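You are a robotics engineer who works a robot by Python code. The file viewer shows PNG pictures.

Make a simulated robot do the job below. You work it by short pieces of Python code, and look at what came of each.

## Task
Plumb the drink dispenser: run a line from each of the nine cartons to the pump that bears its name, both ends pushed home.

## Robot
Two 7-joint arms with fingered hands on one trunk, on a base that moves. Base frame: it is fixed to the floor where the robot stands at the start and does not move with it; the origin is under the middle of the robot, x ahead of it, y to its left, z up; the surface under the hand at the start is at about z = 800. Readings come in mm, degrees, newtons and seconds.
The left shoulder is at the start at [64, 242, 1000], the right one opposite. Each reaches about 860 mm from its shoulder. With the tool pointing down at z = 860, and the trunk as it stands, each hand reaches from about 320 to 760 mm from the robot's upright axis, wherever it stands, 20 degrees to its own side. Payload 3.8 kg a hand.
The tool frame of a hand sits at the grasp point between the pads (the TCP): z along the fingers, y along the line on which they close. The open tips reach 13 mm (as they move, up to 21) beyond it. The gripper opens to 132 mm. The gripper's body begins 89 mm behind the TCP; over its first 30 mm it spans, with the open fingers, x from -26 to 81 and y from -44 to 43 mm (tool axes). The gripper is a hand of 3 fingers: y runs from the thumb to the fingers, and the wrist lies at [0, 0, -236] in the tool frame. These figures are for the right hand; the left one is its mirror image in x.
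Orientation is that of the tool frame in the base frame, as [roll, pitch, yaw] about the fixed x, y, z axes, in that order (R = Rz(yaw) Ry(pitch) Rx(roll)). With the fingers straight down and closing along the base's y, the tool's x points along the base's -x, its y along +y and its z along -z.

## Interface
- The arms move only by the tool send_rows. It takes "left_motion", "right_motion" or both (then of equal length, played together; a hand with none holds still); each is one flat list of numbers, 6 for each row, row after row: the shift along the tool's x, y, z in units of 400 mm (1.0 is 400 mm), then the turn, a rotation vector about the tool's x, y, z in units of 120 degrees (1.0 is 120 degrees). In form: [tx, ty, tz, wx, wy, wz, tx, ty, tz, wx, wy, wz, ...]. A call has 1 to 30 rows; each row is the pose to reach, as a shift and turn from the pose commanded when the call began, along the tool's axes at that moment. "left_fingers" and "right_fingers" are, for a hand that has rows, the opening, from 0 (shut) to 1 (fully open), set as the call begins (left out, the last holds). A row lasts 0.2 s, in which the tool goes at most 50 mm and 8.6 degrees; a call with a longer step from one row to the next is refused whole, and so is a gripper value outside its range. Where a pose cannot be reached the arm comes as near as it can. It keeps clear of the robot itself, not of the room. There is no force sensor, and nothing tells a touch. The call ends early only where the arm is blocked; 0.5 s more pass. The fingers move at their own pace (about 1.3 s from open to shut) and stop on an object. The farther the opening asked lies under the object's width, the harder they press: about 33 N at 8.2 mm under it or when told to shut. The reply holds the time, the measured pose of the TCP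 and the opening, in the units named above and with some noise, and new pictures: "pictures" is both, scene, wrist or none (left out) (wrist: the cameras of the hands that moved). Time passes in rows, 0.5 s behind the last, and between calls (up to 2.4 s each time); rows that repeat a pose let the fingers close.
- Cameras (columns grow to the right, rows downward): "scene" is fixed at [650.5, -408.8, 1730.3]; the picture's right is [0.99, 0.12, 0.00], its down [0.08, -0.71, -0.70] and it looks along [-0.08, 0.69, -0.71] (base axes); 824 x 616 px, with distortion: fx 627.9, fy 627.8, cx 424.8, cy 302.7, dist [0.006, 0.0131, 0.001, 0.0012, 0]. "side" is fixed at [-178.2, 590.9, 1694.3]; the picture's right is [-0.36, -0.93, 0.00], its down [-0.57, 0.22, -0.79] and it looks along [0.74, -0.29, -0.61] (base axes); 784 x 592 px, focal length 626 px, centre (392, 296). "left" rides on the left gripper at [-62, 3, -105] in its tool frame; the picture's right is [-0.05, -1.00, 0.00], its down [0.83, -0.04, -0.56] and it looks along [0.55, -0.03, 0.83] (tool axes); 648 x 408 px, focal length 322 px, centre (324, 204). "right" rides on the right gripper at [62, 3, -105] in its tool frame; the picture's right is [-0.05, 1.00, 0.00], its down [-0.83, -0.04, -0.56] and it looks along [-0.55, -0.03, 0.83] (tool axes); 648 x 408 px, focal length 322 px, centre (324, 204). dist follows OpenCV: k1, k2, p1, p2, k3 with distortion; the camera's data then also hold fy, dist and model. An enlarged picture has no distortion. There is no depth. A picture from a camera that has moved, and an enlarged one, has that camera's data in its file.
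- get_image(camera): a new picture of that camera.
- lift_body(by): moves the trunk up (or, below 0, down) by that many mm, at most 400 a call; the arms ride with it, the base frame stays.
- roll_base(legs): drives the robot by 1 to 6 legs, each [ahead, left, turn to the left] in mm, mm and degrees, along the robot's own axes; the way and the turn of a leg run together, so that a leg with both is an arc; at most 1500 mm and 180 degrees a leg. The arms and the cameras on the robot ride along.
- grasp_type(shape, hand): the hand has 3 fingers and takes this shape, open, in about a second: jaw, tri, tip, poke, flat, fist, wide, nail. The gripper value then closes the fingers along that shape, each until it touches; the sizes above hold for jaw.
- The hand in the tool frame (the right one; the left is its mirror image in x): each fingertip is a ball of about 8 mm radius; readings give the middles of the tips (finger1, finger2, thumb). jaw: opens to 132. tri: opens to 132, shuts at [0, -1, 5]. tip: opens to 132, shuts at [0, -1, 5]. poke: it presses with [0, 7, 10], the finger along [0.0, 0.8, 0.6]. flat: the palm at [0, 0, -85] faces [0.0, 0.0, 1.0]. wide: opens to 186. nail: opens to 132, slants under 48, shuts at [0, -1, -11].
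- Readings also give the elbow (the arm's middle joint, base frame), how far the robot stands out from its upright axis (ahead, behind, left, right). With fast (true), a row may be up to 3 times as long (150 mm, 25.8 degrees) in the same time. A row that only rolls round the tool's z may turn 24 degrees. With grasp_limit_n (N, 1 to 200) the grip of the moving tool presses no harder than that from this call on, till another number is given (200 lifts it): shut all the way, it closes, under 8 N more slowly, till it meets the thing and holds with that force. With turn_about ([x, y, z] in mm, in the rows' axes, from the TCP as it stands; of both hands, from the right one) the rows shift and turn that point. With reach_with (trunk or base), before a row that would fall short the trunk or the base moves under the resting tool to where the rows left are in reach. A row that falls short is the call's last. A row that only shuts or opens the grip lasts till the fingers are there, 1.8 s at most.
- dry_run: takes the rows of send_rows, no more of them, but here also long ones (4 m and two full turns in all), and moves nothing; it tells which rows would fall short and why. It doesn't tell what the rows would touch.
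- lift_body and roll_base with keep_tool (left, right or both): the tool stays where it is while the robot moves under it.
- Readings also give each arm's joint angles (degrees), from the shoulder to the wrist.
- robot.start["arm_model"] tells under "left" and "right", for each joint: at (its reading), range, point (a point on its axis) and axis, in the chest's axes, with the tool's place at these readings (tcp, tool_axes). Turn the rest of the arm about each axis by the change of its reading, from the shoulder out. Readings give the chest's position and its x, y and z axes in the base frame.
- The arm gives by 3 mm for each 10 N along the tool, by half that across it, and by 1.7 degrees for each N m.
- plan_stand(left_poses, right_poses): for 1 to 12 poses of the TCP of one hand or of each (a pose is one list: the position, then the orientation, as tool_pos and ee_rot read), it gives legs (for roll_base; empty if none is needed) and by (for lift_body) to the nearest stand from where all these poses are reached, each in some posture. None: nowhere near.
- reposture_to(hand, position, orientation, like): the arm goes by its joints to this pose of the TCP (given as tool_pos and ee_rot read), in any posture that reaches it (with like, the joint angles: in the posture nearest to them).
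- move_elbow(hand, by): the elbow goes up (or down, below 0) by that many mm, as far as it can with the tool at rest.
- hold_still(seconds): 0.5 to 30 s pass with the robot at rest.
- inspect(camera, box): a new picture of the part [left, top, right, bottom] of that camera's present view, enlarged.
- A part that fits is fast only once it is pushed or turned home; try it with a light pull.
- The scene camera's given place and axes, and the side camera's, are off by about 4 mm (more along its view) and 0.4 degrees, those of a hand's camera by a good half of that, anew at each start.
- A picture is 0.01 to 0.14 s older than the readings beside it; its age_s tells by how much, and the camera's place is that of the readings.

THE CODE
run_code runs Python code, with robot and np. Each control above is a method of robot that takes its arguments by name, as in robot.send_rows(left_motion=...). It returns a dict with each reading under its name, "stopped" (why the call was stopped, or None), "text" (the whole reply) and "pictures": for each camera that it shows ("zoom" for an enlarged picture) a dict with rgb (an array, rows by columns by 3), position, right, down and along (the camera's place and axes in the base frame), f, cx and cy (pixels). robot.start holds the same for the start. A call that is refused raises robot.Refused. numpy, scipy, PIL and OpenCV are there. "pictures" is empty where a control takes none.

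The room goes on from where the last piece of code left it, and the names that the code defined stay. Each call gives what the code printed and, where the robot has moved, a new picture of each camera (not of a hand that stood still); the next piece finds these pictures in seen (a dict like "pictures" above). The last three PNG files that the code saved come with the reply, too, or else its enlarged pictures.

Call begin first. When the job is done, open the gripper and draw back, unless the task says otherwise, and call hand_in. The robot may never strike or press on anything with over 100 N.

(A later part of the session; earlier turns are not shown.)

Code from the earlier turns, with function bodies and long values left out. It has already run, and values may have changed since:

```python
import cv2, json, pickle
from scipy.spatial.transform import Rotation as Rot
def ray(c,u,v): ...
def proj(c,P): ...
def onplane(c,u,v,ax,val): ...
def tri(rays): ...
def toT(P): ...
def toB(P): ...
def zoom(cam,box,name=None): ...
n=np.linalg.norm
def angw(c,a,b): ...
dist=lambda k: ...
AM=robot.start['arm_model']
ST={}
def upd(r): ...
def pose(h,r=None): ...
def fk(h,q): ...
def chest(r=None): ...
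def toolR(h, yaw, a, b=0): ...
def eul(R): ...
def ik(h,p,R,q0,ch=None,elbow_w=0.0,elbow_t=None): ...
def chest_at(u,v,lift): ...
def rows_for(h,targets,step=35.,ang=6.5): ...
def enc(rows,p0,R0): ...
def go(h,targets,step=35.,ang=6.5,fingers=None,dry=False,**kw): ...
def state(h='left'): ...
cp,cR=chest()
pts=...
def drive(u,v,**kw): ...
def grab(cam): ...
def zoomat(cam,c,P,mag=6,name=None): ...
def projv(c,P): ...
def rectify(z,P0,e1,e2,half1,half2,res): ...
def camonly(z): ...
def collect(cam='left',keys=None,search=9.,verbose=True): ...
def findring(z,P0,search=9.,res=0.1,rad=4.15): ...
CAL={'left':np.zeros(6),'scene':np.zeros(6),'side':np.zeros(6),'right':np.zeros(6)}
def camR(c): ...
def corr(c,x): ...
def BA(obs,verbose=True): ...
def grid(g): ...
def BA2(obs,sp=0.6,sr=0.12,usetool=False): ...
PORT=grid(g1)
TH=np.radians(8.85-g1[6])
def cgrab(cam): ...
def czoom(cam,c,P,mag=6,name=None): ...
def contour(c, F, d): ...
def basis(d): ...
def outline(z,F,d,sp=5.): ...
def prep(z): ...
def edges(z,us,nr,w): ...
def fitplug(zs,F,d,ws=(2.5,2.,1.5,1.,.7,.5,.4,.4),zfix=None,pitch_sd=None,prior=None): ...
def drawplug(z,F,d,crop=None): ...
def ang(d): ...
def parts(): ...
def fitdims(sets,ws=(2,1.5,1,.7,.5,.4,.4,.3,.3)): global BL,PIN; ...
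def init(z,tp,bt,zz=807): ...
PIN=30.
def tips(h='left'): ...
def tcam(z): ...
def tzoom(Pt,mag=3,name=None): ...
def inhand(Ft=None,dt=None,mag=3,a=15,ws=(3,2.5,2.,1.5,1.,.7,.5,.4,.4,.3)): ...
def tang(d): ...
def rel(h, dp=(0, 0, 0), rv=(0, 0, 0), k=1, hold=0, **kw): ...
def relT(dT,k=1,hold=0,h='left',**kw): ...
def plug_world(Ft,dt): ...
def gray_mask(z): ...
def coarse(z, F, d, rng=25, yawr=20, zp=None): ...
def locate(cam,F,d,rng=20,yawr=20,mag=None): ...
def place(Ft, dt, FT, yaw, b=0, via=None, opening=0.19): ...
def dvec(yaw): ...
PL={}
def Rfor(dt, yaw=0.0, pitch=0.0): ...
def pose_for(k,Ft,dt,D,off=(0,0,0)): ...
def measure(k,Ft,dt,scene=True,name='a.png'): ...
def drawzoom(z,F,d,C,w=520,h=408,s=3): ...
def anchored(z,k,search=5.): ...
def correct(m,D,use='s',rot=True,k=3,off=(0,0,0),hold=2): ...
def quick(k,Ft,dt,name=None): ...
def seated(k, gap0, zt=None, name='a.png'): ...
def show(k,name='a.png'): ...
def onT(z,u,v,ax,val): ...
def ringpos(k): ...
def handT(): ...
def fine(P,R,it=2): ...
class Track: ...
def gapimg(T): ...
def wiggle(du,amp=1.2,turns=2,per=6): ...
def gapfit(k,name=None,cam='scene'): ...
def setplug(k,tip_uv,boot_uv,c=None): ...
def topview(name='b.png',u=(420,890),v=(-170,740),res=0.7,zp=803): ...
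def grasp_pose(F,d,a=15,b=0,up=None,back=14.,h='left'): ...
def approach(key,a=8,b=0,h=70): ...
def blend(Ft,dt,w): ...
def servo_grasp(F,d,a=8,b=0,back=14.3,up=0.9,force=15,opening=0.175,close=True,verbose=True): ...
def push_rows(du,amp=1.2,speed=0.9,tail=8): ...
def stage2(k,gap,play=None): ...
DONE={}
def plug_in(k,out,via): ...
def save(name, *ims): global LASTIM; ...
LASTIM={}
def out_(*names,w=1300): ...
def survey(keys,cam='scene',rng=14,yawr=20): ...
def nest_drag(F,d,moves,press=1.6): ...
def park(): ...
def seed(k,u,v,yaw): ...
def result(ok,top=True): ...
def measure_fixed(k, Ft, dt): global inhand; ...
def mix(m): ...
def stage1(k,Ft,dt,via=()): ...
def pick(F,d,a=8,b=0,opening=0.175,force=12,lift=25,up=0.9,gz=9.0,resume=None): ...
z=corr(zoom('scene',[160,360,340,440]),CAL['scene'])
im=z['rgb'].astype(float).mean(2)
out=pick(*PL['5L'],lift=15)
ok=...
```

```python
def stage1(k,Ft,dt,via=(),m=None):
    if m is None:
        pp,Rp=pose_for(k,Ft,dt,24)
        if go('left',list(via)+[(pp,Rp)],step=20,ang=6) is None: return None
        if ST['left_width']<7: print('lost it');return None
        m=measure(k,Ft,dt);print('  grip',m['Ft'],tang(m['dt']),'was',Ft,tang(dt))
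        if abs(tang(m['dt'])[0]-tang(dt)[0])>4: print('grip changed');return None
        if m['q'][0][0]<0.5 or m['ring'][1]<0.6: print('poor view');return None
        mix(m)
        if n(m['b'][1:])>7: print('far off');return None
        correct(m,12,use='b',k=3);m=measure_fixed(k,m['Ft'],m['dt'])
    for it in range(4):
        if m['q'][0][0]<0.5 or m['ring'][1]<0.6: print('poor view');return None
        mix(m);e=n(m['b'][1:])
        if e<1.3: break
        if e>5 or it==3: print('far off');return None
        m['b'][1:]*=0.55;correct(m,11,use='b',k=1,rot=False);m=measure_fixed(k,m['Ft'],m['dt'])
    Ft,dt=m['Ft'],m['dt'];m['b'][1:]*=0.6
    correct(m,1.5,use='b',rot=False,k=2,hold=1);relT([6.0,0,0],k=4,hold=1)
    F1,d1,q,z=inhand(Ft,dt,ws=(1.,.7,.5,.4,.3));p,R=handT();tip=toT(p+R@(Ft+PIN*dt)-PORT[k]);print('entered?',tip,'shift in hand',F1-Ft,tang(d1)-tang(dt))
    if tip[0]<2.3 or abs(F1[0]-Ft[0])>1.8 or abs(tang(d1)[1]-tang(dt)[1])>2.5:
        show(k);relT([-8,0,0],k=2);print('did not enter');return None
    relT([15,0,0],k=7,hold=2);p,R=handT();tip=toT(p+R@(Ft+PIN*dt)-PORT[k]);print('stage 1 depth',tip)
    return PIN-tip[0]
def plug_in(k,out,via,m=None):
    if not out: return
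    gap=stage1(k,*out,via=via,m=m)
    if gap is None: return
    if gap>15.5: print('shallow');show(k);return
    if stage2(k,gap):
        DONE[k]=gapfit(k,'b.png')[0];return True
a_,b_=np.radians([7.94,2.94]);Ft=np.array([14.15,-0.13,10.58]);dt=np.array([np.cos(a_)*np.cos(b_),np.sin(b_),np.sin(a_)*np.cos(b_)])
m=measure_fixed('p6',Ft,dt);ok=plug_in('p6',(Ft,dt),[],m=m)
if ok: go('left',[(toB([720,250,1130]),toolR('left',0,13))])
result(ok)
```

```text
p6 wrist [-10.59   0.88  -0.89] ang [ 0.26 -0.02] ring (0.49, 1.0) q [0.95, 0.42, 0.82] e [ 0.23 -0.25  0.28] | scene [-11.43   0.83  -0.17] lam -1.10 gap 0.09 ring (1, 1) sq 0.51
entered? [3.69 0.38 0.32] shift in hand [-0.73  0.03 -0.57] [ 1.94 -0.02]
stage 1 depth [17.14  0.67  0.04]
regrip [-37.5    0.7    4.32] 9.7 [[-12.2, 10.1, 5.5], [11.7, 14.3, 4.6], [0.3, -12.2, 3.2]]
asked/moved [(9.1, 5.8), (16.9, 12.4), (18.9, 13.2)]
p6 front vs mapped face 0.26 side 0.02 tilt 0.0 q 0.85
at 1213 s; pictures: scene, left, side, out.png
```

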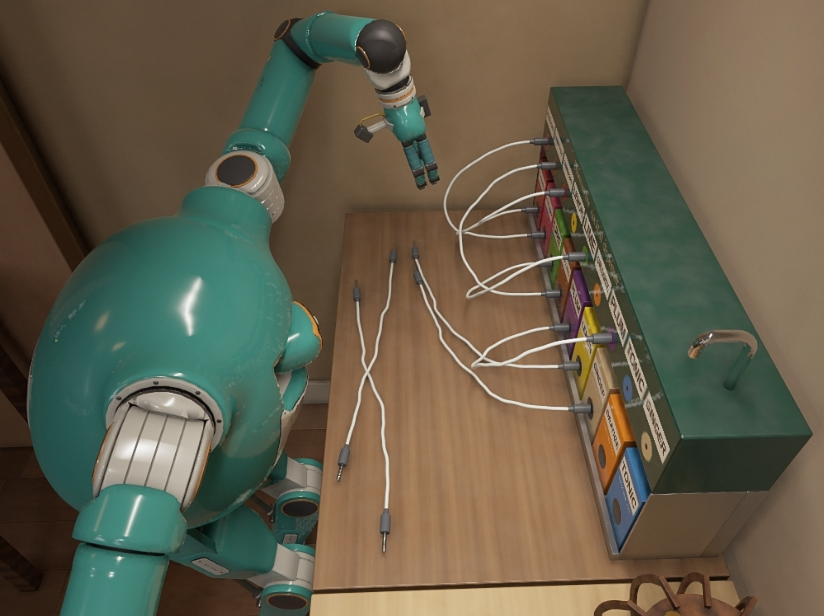

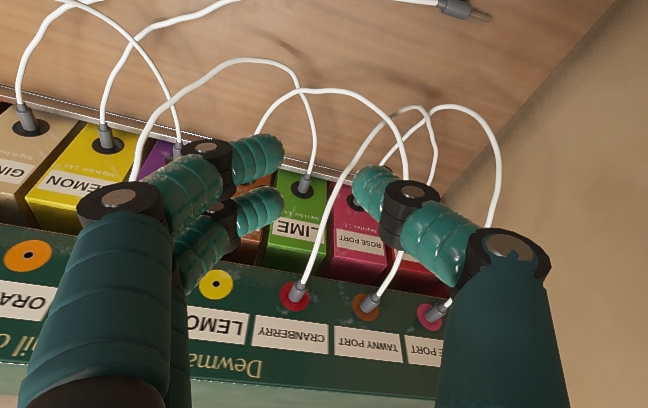

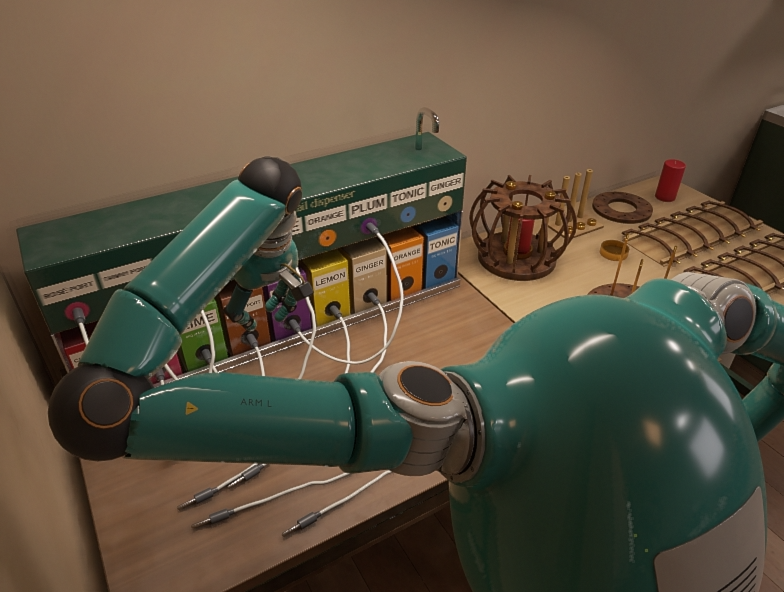

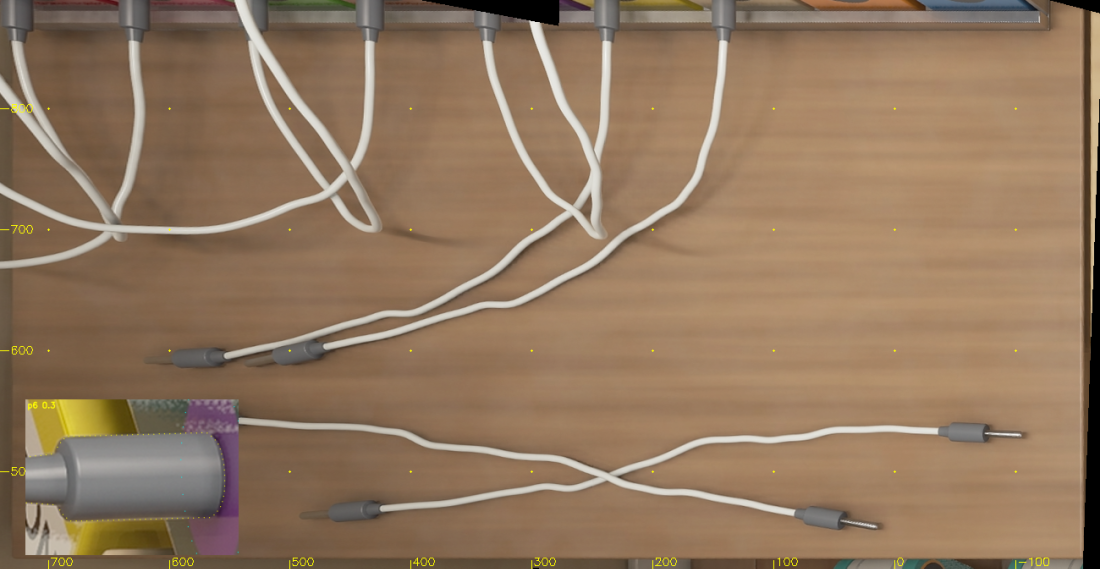

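```python
seed('6L',594,584,91);survey(['6L'],rng=8)
go('left',[(toB([595,520,1020]),toolR('left',75,10))],fingers=0.175)
approach('6L');out=pick(*PL['6L'],lift=25)
ok=plug_in('p3',out,[(toB([600,530,920]),toolR('left',80,9)),(toB([635,450,1040]),toolR('left',42,9)),(toB([700,390,1080]),toolR('left',5,9)),(toB([765,383,1052]),toolR('left',0,9))]);result(ok)
```

```text
6L [593.5 585. ] [92.9 -0.3] [[0.77, 0.94, 0.67]]
hover [594.02 582.89 807.21] 806.3 [92.93  0.1 ] [[0.89, 0.81, 0.64]]
low [593.78 582.63 807.17] 807.2 [92.92 -0.32] [[0.93, 0.86, 0.61]] last step [-0.06 -0.24 -4.1 ]
at [13.15  0.81 10.73] [7.97 0.42] [[0.95, 0.9, 0.83]] G [-0.71  0.71  8.79]
trim 1.1 G [-0.46  0.22  8.2 ]
lifted [12.72 -1.02  9.53] [ 8.38 -3.21] [[0.96, 0.47, 0.61]] G [-1.11 -0.23  7.49] 10.9
p3 wrist [-23.46   0.37   0.96] ang [-0.45  2.74] ring (0.5, 1.0) q [0.89, 0.5, 0.75] e [ 0.19 -0.4   0.28] | scene [-23.31   0.37   0.84] lam 0.19 gap 0.64 ring (1, 1) sq 0.66
  grip [13.06 -1.    9.57] [ 5.38 -3.01] was [12.72 -1.02  9.53] [ 8.38 -3.21]
p3 wrist [-12.01  -0.     0.26] ang [-0.07  0.1 ] ring (0.5, 1.0) q [0.95, 0.43, 0.7] e [ 0.16 -0.33  0.2 ] | scene [-12.07  -0.     0.31] lam -0.08 gap 0.58 ring (1, 1) sq 0.63
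entered? [3.89 0.07 0.82] shift in hand [-0.45 -0.23 -0.28] [1.96 0.52]
stage 1 depth [17.16  0.59  1.55]
regrip [-37.61   0.66   5.  ] 9.2 [[-11.7, 10.5, 5.0], [12.1, 14.7, 5.0], [0.0, -12.7, 3.8]]
asked/moved [(9.1, 3.2), (16.8, 12.5), (18.8, 13.0)]
p3 front vs mapped face 0.27 side 0.15 tilt -0.5 q 0.92
at 1262 s; pictures: scene, left, side, out.png
```

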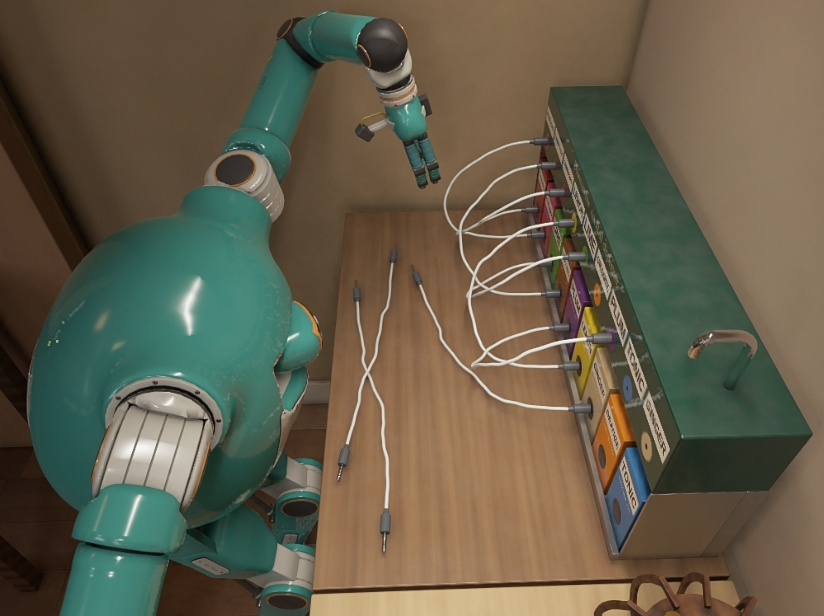

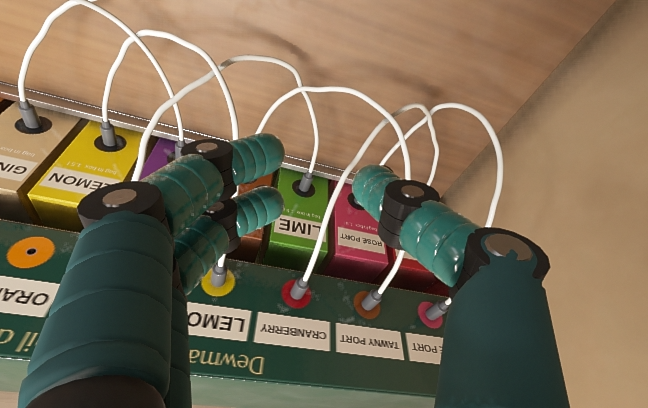

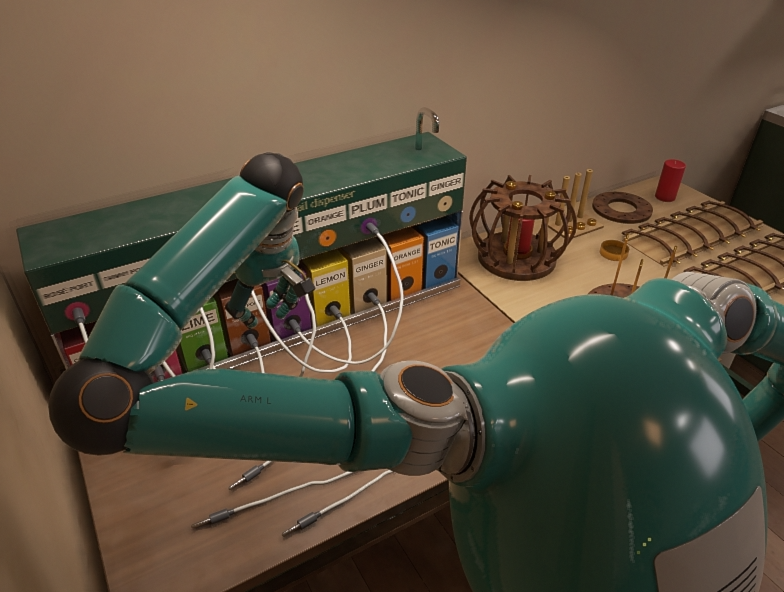

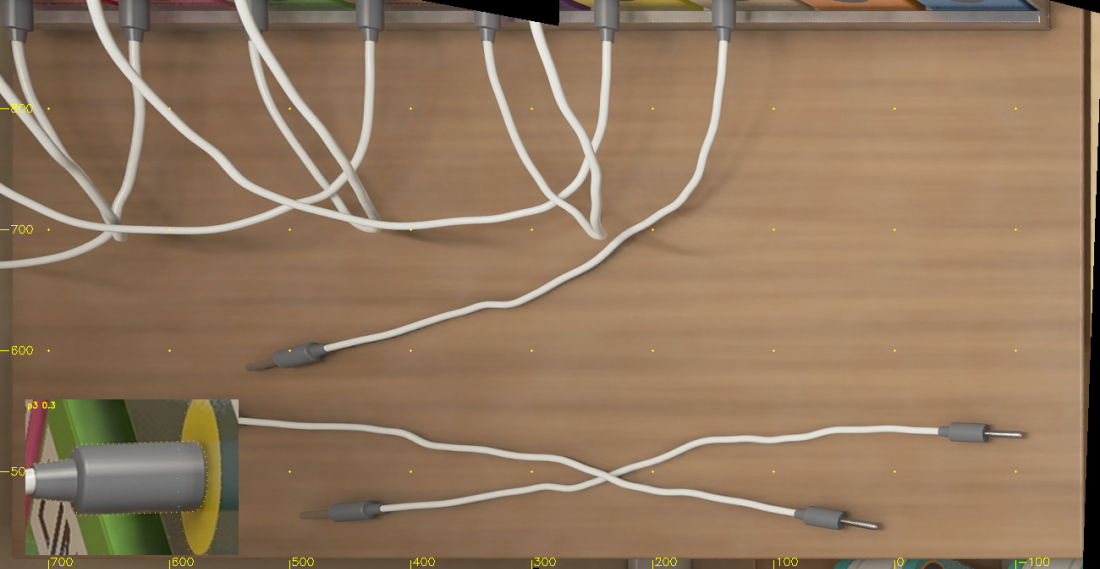

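```python
import inspect as _insp
print(ST)
topview('t.png');out_(LASTIM['t.png'],w=1100)
```

```text
{'stopped': None, 't': 1261.2, 'left_tool_pos': [540.9, 504.9, 1122.1], 'left_ee_rot': [-180.0, -15.2, 23.9], 'left_width': 26.6, 'left_shape': 'jaw', 'left_fingertips': [[-12.7, 21.0, 5.2], [11.3, 22.2, 5.1], [-0.4, -22.0, 3.8]], 'left_joint angles': [113.5, 102.8, -53.0, 130.5, 113.7, -102.0, -16.3], 'left_elbow': [299.5, 694.3, 1251.9], 'right_tool_pos': [334.9, -315.9, 440.5], 'right_ee_rot': [-179.6, -0.1, 99.3], 'right_width': 0.0, 'right_shape': 'jaw', 'right_fingertips': [[12.5, 0.0, 3.8], [-11.8, -0.1, 4.0], [0.3, 1.1, 1.2]], 'right_joint angles': [-4.6, 63.5, -56.5, 83.4, 22.3, -18.3, 52.8], 'right_elbow': [297.5, -371.2, 966.8], 'trunk travel left (down, up)': [-425.0, 56.0], 'robot x, y, heading': [237.9, 147.6, 9.0], 'stands out': [387.0, 280.0, 598.0, 591.0], 'chest position': [257.7, 151.2, 1131.0], 'chest axes': [[0.9299, 0.1456, -0.3379], [-0.1547, 0.988, 0.0001], [0.3338, 0.0522, 0.9412]], "right joints allow a turn about the tool's z of": [230.0, -330.0], "left joints allow a turn about the tool's z of": [150.0, -190.0], 'taken': '', 'stopped in leg 1': "the robot was blocked (the scanner: something stands in the base's way); the commanded pose is now the measured one"}
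at 1264 s; pictures: out.png
```

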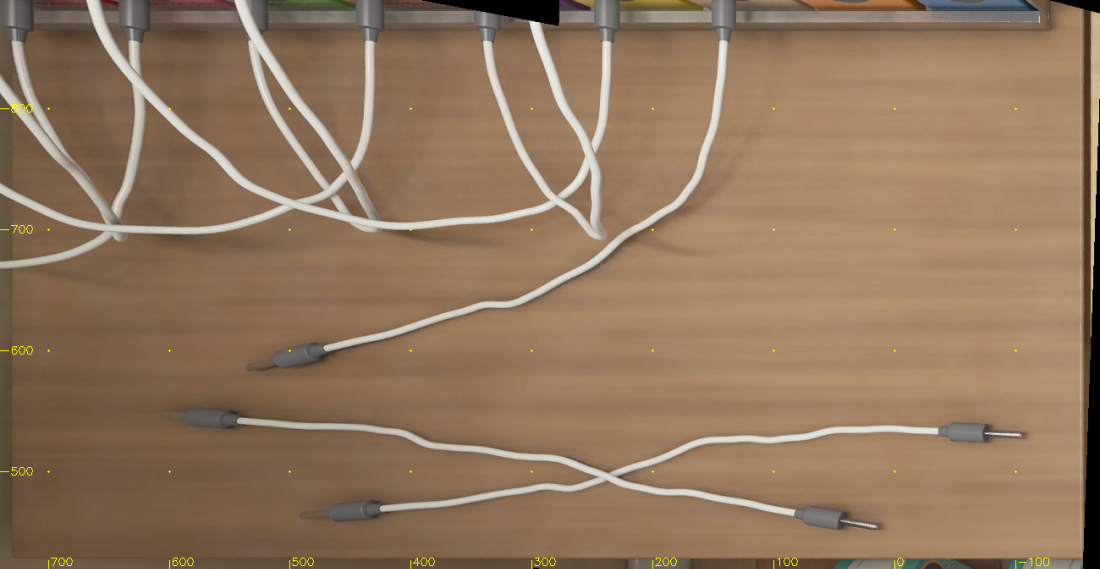

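```python
a=robot.get_image(camera='scene')['pictures']['scene']['rgb'];b=robot.get_image(camera='side')['pictures']['side']['rgb']
from PIL import Image
Image.fromarray(a).save('sc.png');Image.fromarray(b).save('sd.png')
```

```text
at 1267 s; pictures: sc.png, sd.png
```

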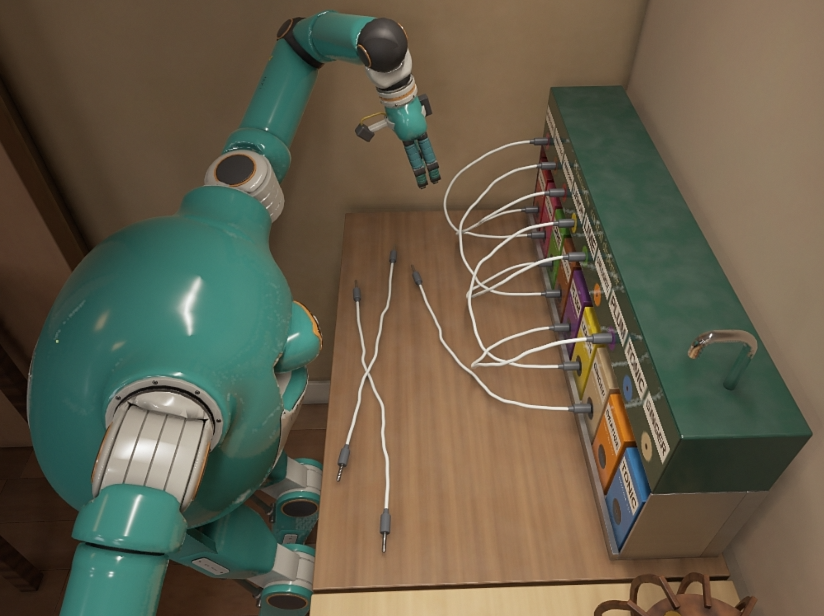

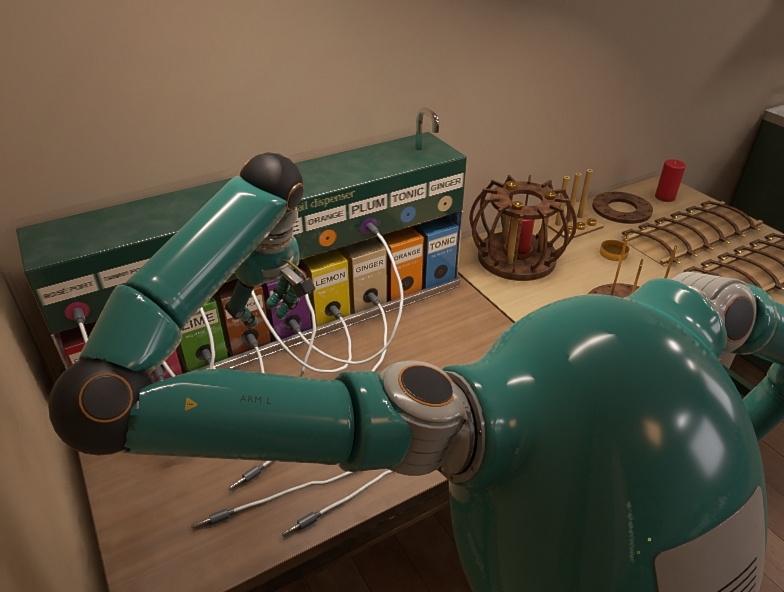

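```python
r=robot.get_image(camera='right');c=r['pictures']['right'];Image.fromarray(c['rgb']).resize((1296,816)).save('r.png')
print(toT(c['position']),toT(c['along']),toT(c['right']),toT(c['down']))
print(robot.start['text'][:1500])
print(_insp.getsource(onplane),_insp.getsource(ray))
print(AM['left']['range'])
```

```text
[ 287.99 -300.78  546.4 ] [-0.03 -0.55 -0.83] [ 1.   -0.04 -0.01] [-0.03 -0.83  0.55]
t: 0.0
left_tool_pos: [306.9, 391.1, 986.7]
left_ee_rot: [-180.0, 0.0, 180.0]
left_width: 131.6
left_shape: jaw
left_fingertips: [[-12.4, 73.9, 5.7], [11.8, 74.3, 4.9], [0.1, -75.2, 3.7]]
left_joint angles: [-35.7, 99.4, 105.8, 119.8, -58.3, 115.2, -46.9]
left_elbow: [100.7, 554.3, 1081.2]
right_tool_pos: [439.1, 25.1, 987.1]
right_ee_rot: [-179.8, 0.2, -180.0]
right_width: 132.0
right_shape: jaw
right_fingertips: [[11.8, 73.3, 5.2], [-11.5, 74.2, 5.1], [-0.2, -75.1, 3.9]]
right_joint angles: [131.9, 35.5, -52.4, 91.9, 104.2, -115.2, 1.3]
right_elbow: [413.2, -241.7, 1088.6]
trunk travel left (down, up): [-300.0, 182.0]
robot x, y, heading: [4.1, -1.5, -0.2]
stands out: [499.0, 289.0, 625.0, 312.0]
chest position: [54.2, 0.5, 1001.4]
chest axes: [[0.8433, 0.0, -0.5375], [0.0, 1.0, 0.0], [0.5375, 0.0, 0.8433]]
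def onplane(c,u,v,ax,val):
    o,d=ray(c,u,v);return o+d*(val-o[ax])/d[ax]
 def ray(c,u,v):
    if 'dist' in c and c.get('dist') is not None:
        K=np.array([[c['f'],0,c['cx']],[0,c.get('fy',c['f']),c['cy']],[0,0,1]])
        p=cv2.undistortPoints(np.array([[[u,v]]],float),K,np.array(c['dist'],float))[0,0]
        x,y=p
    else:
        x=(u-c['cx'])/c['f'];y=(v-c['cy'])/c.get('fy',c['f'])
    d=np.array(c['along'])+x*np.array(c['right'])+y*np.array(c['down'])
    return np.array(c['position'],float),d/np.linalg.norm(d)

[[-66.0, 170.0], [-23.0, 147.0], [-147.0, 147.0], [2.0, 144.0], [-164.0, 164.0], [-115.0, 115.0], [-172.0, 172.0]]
at 1269 s; pictures: r.png
```

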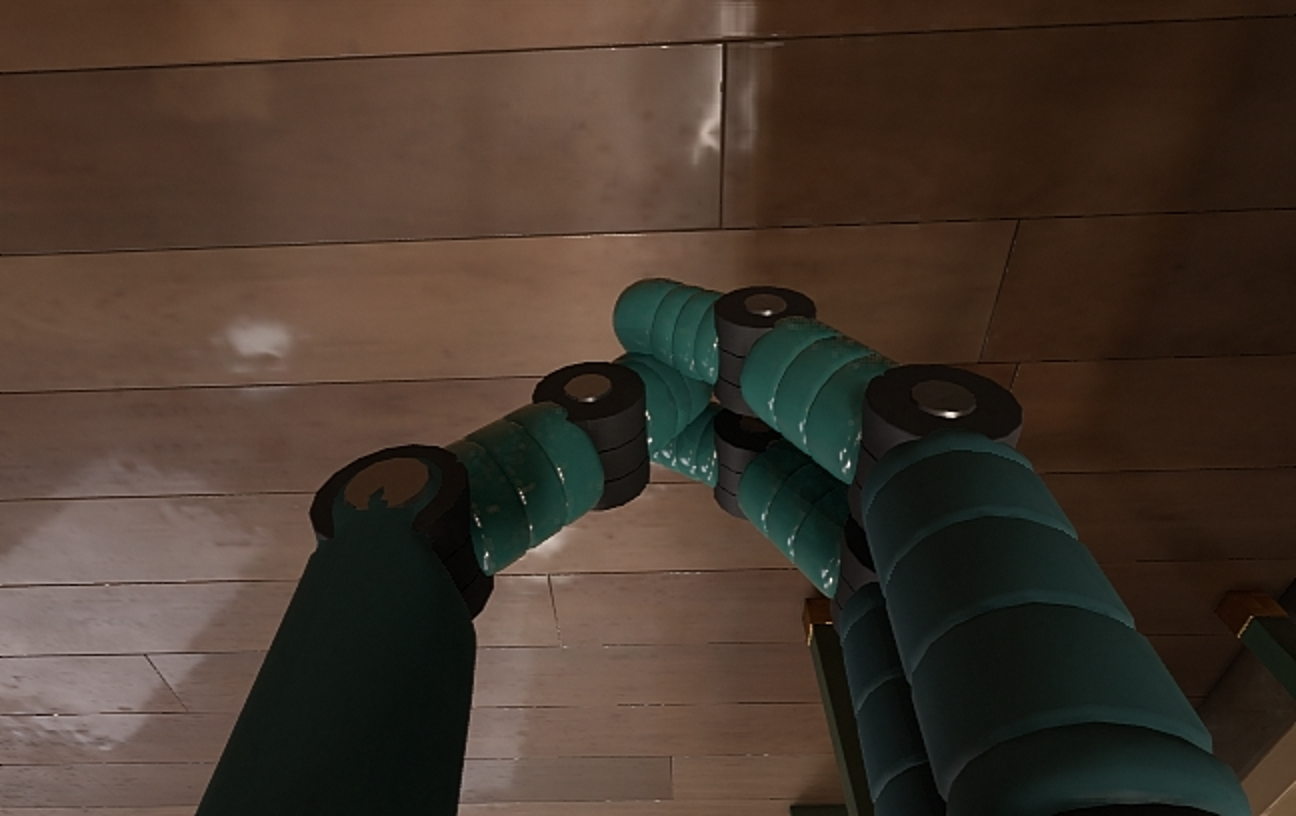

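```python
rows=[]
for i in range(1,7): rows+= [0,0,0,0,0,-i*22/120]
r=upd(robot.send_rows(right_motion=rows,pictures='wrist'));print(r['stopped']);state('right')
c=robot.get_image(camera='right')['pictures']['right'];RC=c;Image.fromarray(np.clip(255*(c['rgb']/255.)**0.7,0,255).astype(np.uint8)).resize((1296,816)).save('r.png')
print(toT(c['position']),toT(c['along']),toT(c['right']),toT(c['down']))
```

```text
None
right T [ 282.62 -362.57  441.7 ] rot [179.8, -0.3, -128.2] w 0.0 q [20.8, 67.9, -98.2, 84.1, -22.2, -18.7, -12.5] elbowT [ 333. -416.  968.] t 1272.2
[ 236.23 -401.99  546.6 ] [ 0.42  0.36 -0.83] [-0.65  0.76  0.  ] [0.64 0.54 0.55]
at 1272 s; pictures: scene, right, side, r.png
```

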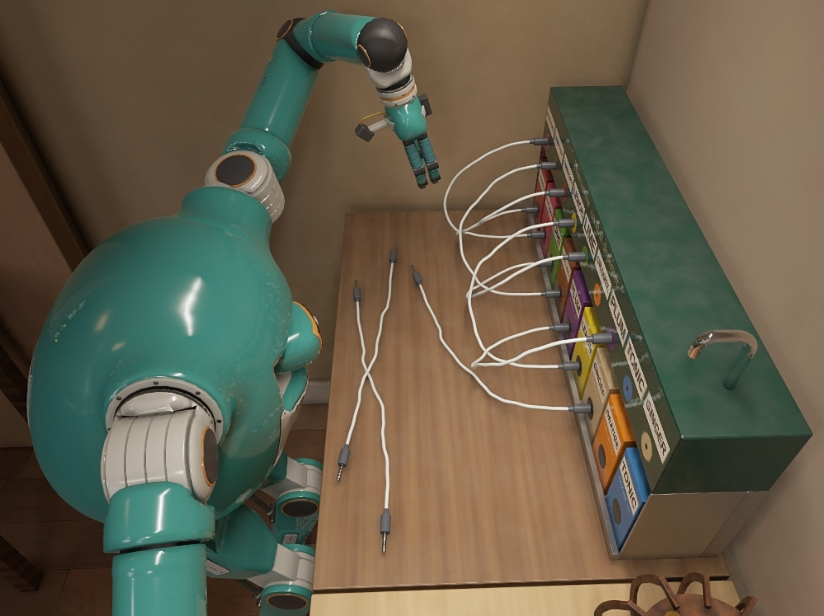

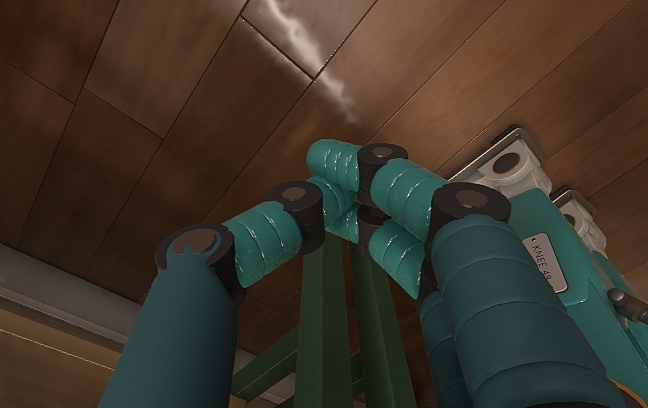

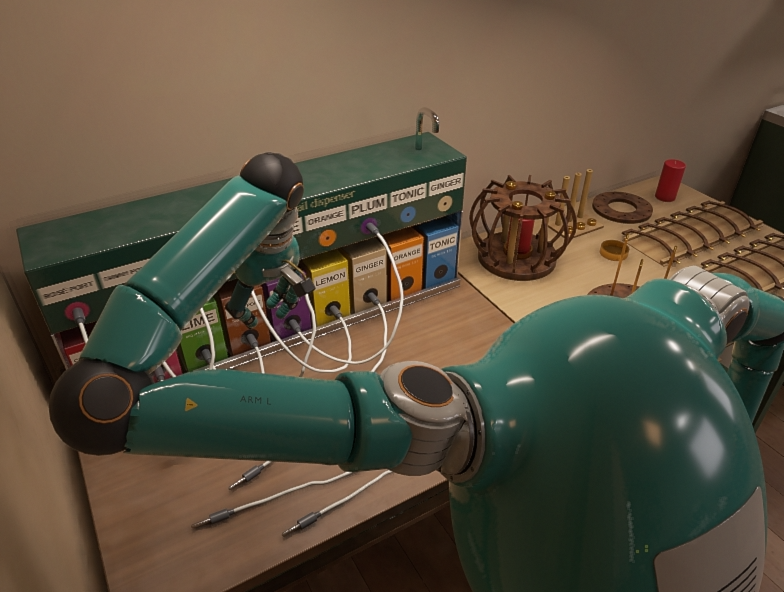

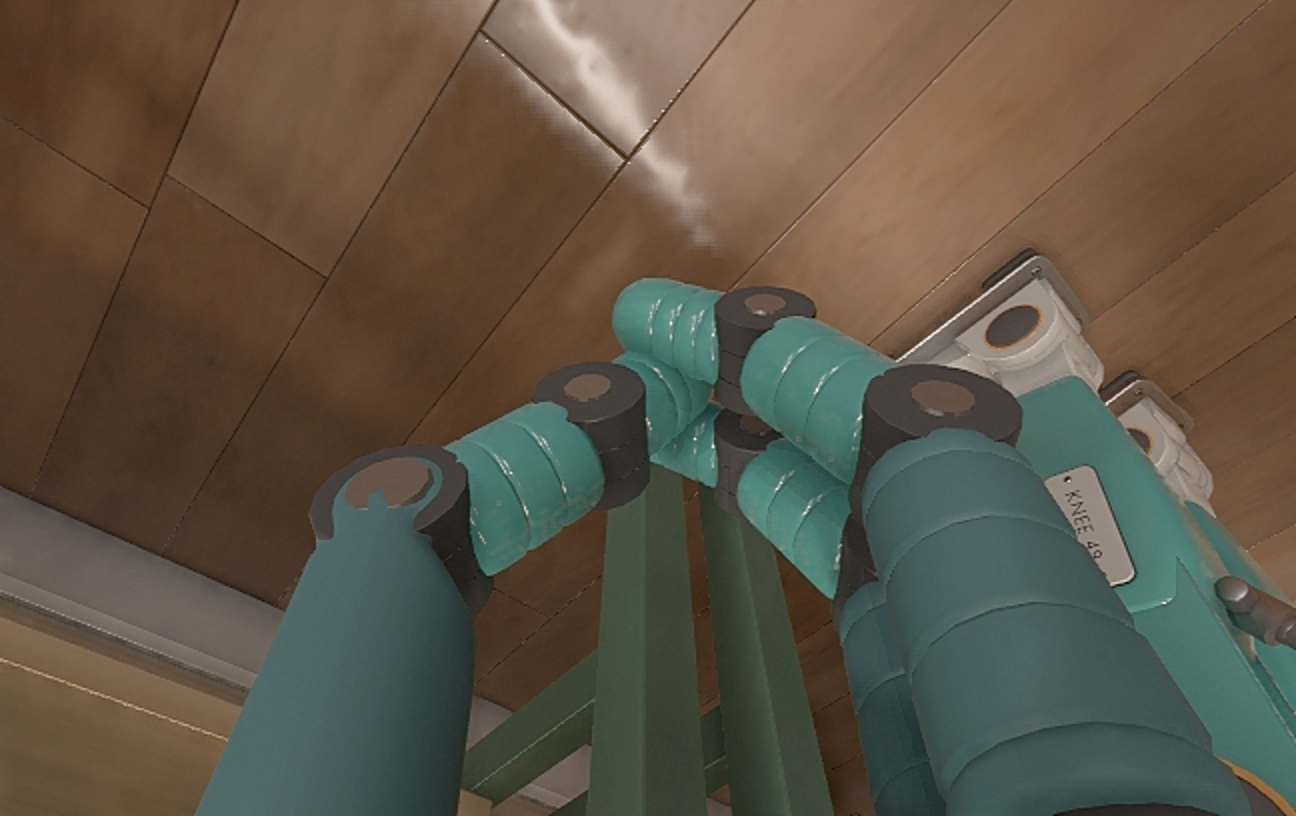

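```python
r=upd(robot.send_rows(right_motion=[0]*6*7,right_fingers=1.0));print(r['stopped'])
c=robot.get_image(camera='right')['pictures']['right'];RC=c;Image.fromarray(np.clip(255*(c['rgb']/255.)**0.7,0,255).astype(np.uint8)).resize((1296,816)).save('r.png')
for nm,(u,v) in dict(heelR=(1030,255),heelR2=(1090,320),sideR=(900,355),heelL=(1135,375)).items(): print(nm,toT(onplane(c,u/2,v/2,2,15)))
```

```text
None
heelR [173.29 -26.53  15.  ]
heelR2 [172.55  69.85  15.  ]
sideR [305.62 -34.17  15.  ]
heelL [175.39 156.87  15.  ]
at 1277 s; pictures: scene, right, side, r.png
```

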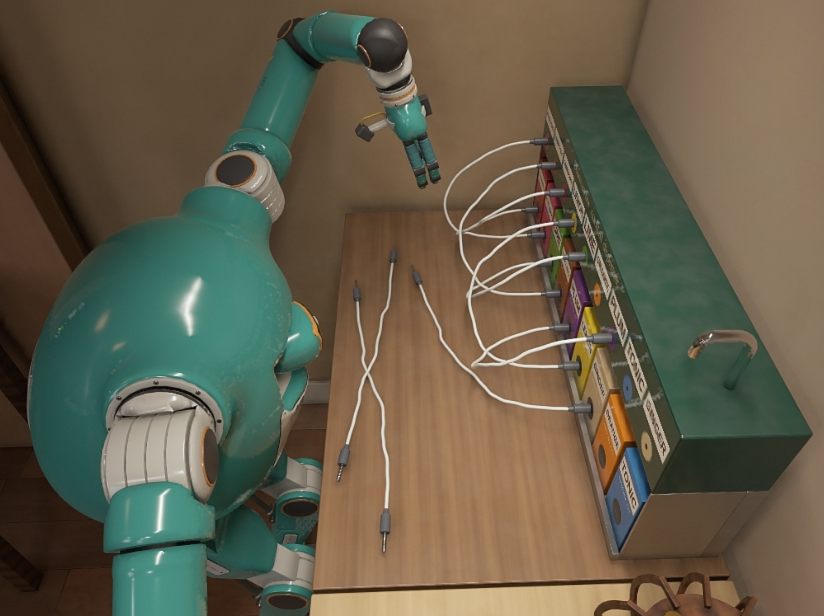

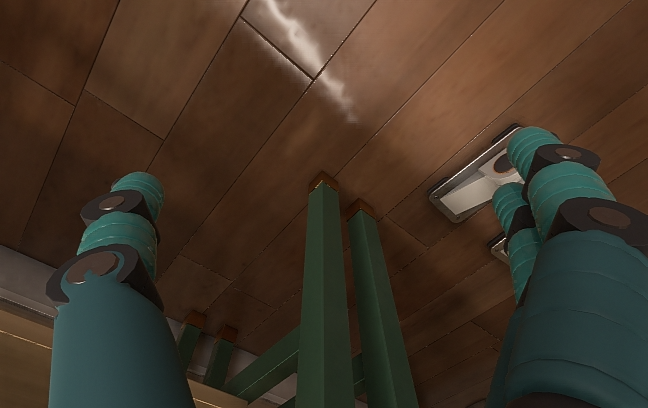

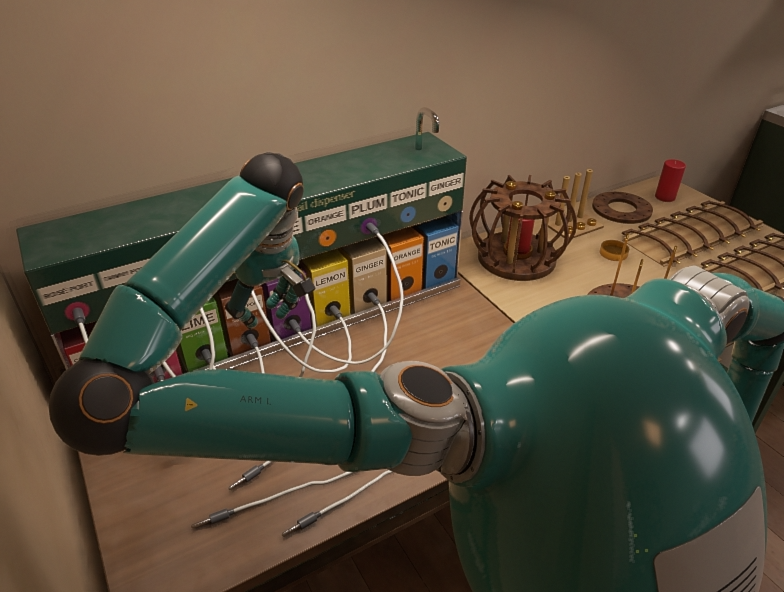

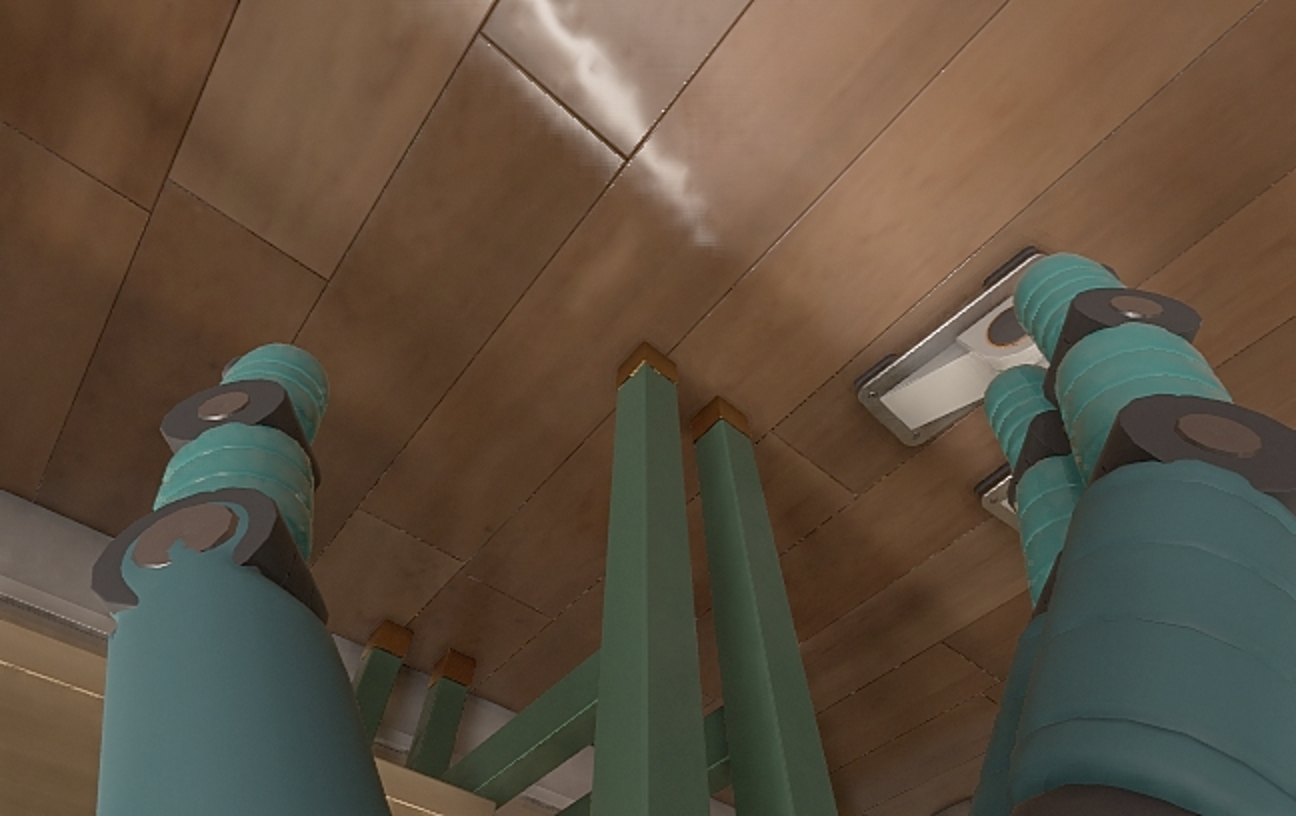

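```python
c=RC
for nm,(u,v) in dict(leg1=(645,342),leg2=(718,396),toeR=(856,392),toeR2=(912,447)).items(): print(nm,toT(onplane(c,u/2,v/2,2,0)))
s=robot.get_image(camera='scene')['pictures']['scene']
for z in (350,400,450,500): print(z,'kneeR',toT(onplane(s,316,575,2,z)).round(0),'kneeL',toT(onplane(s,321,487,2,z)).round(0))
for z in (1000,1050,1100): print(z,'chest front',toT(onplane(s,321,340,2,z)).round(0))
upd(robot.send_rows(right_motion=[0]*6*7,right_fingers=0.0))
print(ST['chest position'],toT(ST['chest position']))
cp,cR=chest();pp,RR,pts=fk('left',ST['left_joint angles']);print([toT(cp+cR@p).round(0) for p in pts])
```

```text
leg1 [ 453.61 -221.78    0.  ]
leg2 [ 453.55 -126.85    0.  ]
toeR [362.13 -23.9    0.  ]
toeR2 [369.07  74.9    0.  ]
350 kneeR [366.  36. 350.] kneeL [360. 241. 350.]
400 kneeR [374.  16. 400.] kneeL [368. 215. 400.]
450 kneeR [381.  -3. 450.] kneeL [376. 188. 450.]
500 kneeR [389. -23. 500.] kneeL [384. 161. 500.]
1000 chest front [ 445.  138. 1000.]
1050 chest front [ 454.   94. 1050.]
1100 chest front [ 463.   50. 1100.]
[258.8, 150.9, 1129.1] [ 278.4   110.65 1129.1 ]
Traceback (most recent call last):
  File "code84", line 8, in <module>
    cp,cR=chest();pp,RR,pts=fk('left',ST['left_joint angles']);print([toT(cp+cR@p).round(0) for p in pts])
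                            ~~^^^^^^^^^^^^^^^^^^^^^^^^^^^^^^^^
  File "code6", line 15, in fk
    p=np.array(m['point'][i]);a=np.array(m['axis'][i]);a=a/n(a)
                                                           ~^^^
TypeError: 'str' object is not callable
at 1283 s; pictures: scene, right, side
```

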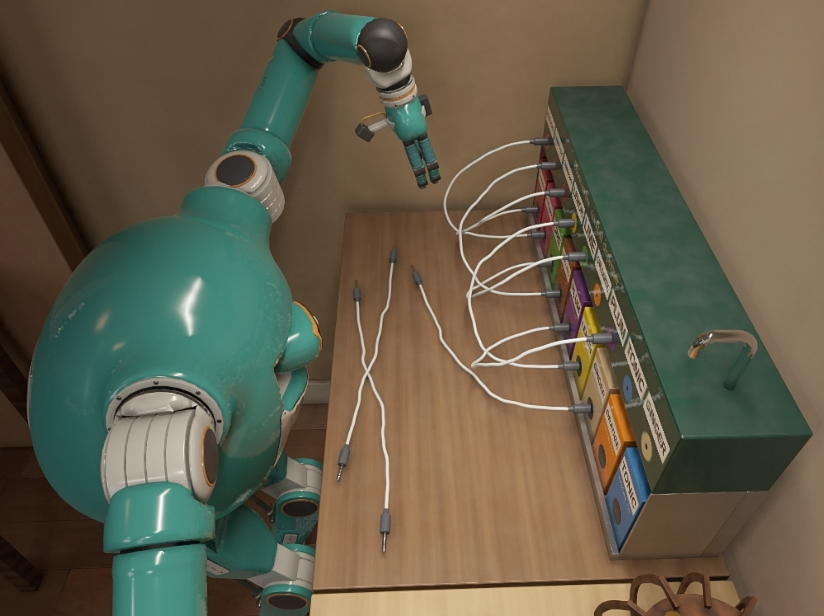

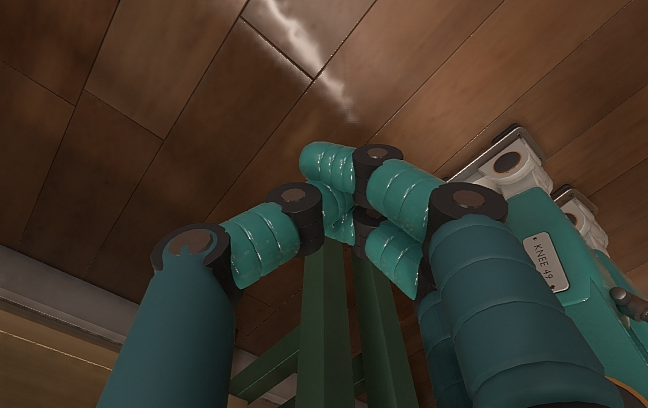

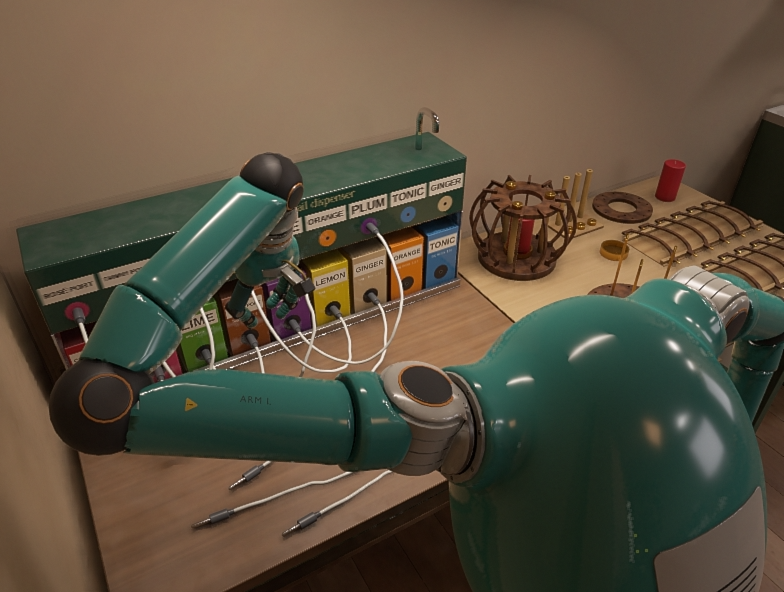

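```python
n=np.linalg.norm
cp,cR=chest();pp,RR,pts=fk('left',ST['left_joint angles']);print([toT(cp+cR@p).round(0) for p in pts])
x,y,hd=ST['robot x, y, heading'];R0=Rot.from_euler('z',hd,degrees=True).as_matrix();loc=R0.T@(cp-[x,y,0]);cRl=R0.T@cR
def chest_for(u,v,dyaw):
    Rz=Rot.from_euler('z',np.degrees(TH)+dyaw,degrees=True).as_matrix();return toB([u,v,0])+Rz@loc,Rz@cRl
seed('8R',460,41,-99);seed('9R',532,-78,-93)
tg={}
for k in('c7','c8','p5','p7','p8'): tg[k]=(PORT[k]+toB([-22,0,4]),toolR('left',0,13))
for k in('c8',): tg[k+'s1']=(PORT[k]+toB([-25,0,4]),toolR('left',0,6))
for k in('8R','9R'): tg[k]=grasp_pose(*PL[k],8,0)
for st in[(257,110,0),(257,110,-20),(250,120,-30),(250,130,-40),(200,60,-30),(150,0,-25),(130,110,0),(140,-100,-20)]:
    print(st)
    for k,(p,R) in tg.items():
        q,e,el=ik('left',p,R,np.array([90,70,-50,90,100,-90,0.]),ch=chest_for(*st));print('   ',k,round(e,1),q.round(0),toT(el).round(0))
```

```text
[array([ 296.,  285., 1122.]), array([ 323.,  345., 1142.]), array([ 339.,  437., 1169.]), array([ 400.,  640., 1250.]), array([ 461.,  575., 1294.]), array([ 552.,  403., 1350.]), array([ 566.,  407., 1297.])]
(257, 110, 0)
    c7 0.0 [110.  13. -82.  52.  81. -77. -26.] [ 637.  261. 1125.]
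    c8 13.6 [115. -13. -81.  11.  86. -74. -41.] [ 566.  131. 1114.]
    p5 0.0 [123.  49. -84.  80.  98. -85. -33.] [ 617.  433. 1247.]
    p7 0.0 [127.  16. -81.  47.  96. -88. -32.] [ 622.  250. 1230.]
    p8 20.3 [132.  -7. -80.  11.  97. -88. -44.] [ 562.  133. 1207.]
    c8s1 28.4 [115. -11. -83.  11.  94. -77. -44.] [ 572.  137. 1117.]
    8R 0.0 [109.  22. -93. 132.  72. -69. -53.] [ 646.  314. 1129.]
    9R 0.0 [110.  10. -88. 101.  82. -69. -67.] [ 631.  243. 1119.]
(257, 110, -20)
    c7 0.0 [105.  46. -86.  84.  81. -76.  -7.] [ 724.  297. 1150.]
    c8 0.0 [108.  29. -85.  63.  82. -78. -11.] [ 706.  202. 1136.]
    p5 0.0 [119.  81. -83. 103.  97. -87. -22.] [ 664.  463. 1246.]
    p7 0.0 [125.  50. -87.  80.  98. -87. -14.] [ 704.  297. 1256.]
    p8 0.0 [126.  32. -86.  59.  97. -89. -17.] [ 688.  198. 1243.]
    c8s1 0.0 [107.  27. -83.  55.  89. -80. -18.] [ 702.  191. 1131.]
    8R 0.2 [ 125.   29. -112.  144.   62.  -53.  -21.] [ 690.  186. 1222.]
    9R 0.0 [106.  28. -90. 117.  76. -70. -49.] [ 706.  202. 1125.]
(250, 120, -30)
    c7 0.0 [102.  60. -86.  93.  80. -76.  -1.] [ 749.  301. 1156.]
    c8 0.0 [105.  43. -86.  75.  82. -77.  -4.] [ 739.  209. 1145.]
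    p5 0.0 [113.  95. -78. 109.  96. -90. -20.] [ 677.  469. 1237.]
    p7 0.0 [123.  64. -88.  90.  97. -88.  -9.] [ 728.  304. 1256.]
    p8 0.0 [125.  47. -88.  71.  98. -89. -11.] [ 720.  210. 1251.]
    c8s1 0.0 [105.  42. -84.  68.  90. -79. -11.] [ 738.  203. 1141.]
    8R 17.2 [  60.   29.  -60.  144.   55. -115.  -51.] [658. 259. 907.]
    9R 0.0 [104.  38. -90. 123.  74. -70. -43.] [ 731.  181. 1126.]
(250, 130, -40)
    c7 0.0 [ 97.  74. -84. 103.  80. -76.   4.] [ 774.  303. 1163.]
    c8 0.0 [102.  58. -86.  86.  82. -77.   3.] [ 771.  212. 1154.]
    p5 0.0 [ 69. 110. -36. 115. 100. -90. -19.] [ 684.  472. 1233.]
    p7 0.0 [121.  78. -87.  99.  97. -90.  -4.] [ 754.  309. 1252.]
    p8 0.0 [123.  62. -90.  82.  97. -89.  -4.] [ 752.  217. 1255.]
    c8s1 0.0 [101.  58. -84.  81.  89. -78.  -4.] [ 771.  210. 1151.]
    8R 37.4 [  58.   32.  -58.  144.   56. -115.  -44.] [682. 214. 908.]
    9R 0.0 [101.  46. -90. 129.  71. -71. -35.] [ 756.  154. 1127.]
(200, 60, -30)
    c7 0.0 [ 97.  67. -82.  90.  81. -74. -13.] [ 695.  286. 1151.]
    c8 0.0 [102.  52. -84.  75.  82. -76. -12.] [ 698.  197. 1142.]
    p5 0.0 [107.  99. -75. 100.  96. -88. -34.] [ 615.  429. 1229.]
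    p7 0.0 [120.  71. -87.  86.  96. -88. -19.] [ 677.  285. 1246.]
    p8 0.0 [122.  55. -88.  71.  97. -88. -19.] [ 680.  195. 1245.]
    c8s1 0.0 [102.  50. -83.  67.  90. -78. -20.] [ 697.  187. 1139.]
    8R 43.0 [  46.   40.  -41.  144.   58. -115.  -72.] [594. 295. 896.]
    9R 0.0 [ 98.  52. -88. 130.  73. -70. -51.] [ 699.  208. 1123.]
(150, 0, -25)
    c7 0.0 [ 96.  63. -79.  77.  82. -73. -28.] [ 627.  252. 1138.]
    c8 0.0 [100.  48. -80.  63.  82. -75. -27.] [ 633.  166. 1130.]
    p5 0.0 [109.  91. -79.  82.  96. -87. -49.] [ 561.  371. 1225.]
    p7 0.0 [118.  67. -85.  73.  95. -87. -34.] [ 614.  245. 1236.]
    p8 0.0 [120.  51. -86.  58.  95. -88. -33.] [ 620.  157. 1232.]
    c8s1 0.0 [101.  45. -79.  53.  89. -79. -35.] [ 632.  146. 1127.]
    8R 28.7 [  33.   45.  -21.  144.   62. -115.  -94.] [486. 334. 896.]
    9R 0.0 [ 93.  61. -84. 128.  75. -70. -67.] [ 628.  244. 1121.]
(130, 110, 0)
    c7 54.8 [112.  -0. -85.  11.  92. -67. -54.] [ 481.  191. 1112.]
    c8 94.0 [113.  -7. -86.  11.  91. -63. -47.] [ 462.  161. 1111.]
    p5 9.0 [122.  19. -75.  11.  89. -87. -71.] [ 506.  270. 1207.]
    p7 60.5 [126.   4. -82.  11.  96. -81. -56.] [ 477.  191. 1200.]
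    p8 98.3 [128.  -2. -83.  11.  96. -76. -50.] [ 459.  161. 1196.]
    c8s1 109.5 [114.  -5. -87.  11.  96. -67. -50.] [ 466.  165. 1115.]
    8R 0.0 [104.  32. -88. 115.  81. -69. -83.] [ 519.  374. 1120.]
    9R 0.0 [107.  12. -84.  80.  87. -71. -92.] [ 508.  262. 1105.]
(140, -100, -20)
    c7 0.0 [ 92.  67. -76.  75.  83. -72. -39.] [ 586.  215. 1135.]
    c8 0.0 [ 98.  54. -78.  67.  82. -74. -34.] [ 604.  143. 1130.]
    p5 0.0 [107.  89. -78.  69.  97. -86. -65.] [ 524.  299. 1219.]
    p7 0.0 [116.  71. -84.  71.  96. -86. -45.] [ 575.  206. 1230.]
    p8 0.0 [118.  58. -85.  62.  95. -87. -40.] [ 592.  133. 1231.]
    c8s1 0.0 [ 99.  51. -79.  57.  90. -78. -42.] [ 607.  120. 1129.]
    8R 26.9 [  16.   52.   -1.  144.   68. -111. -116.] [384. 335. 918.]
    9R 0.0 [ 85.  73. -78. 134.  75. -69. -81.] [ 566.  258. 1122.]
at 1283 s; pictures: none, as the robot has not moved
```

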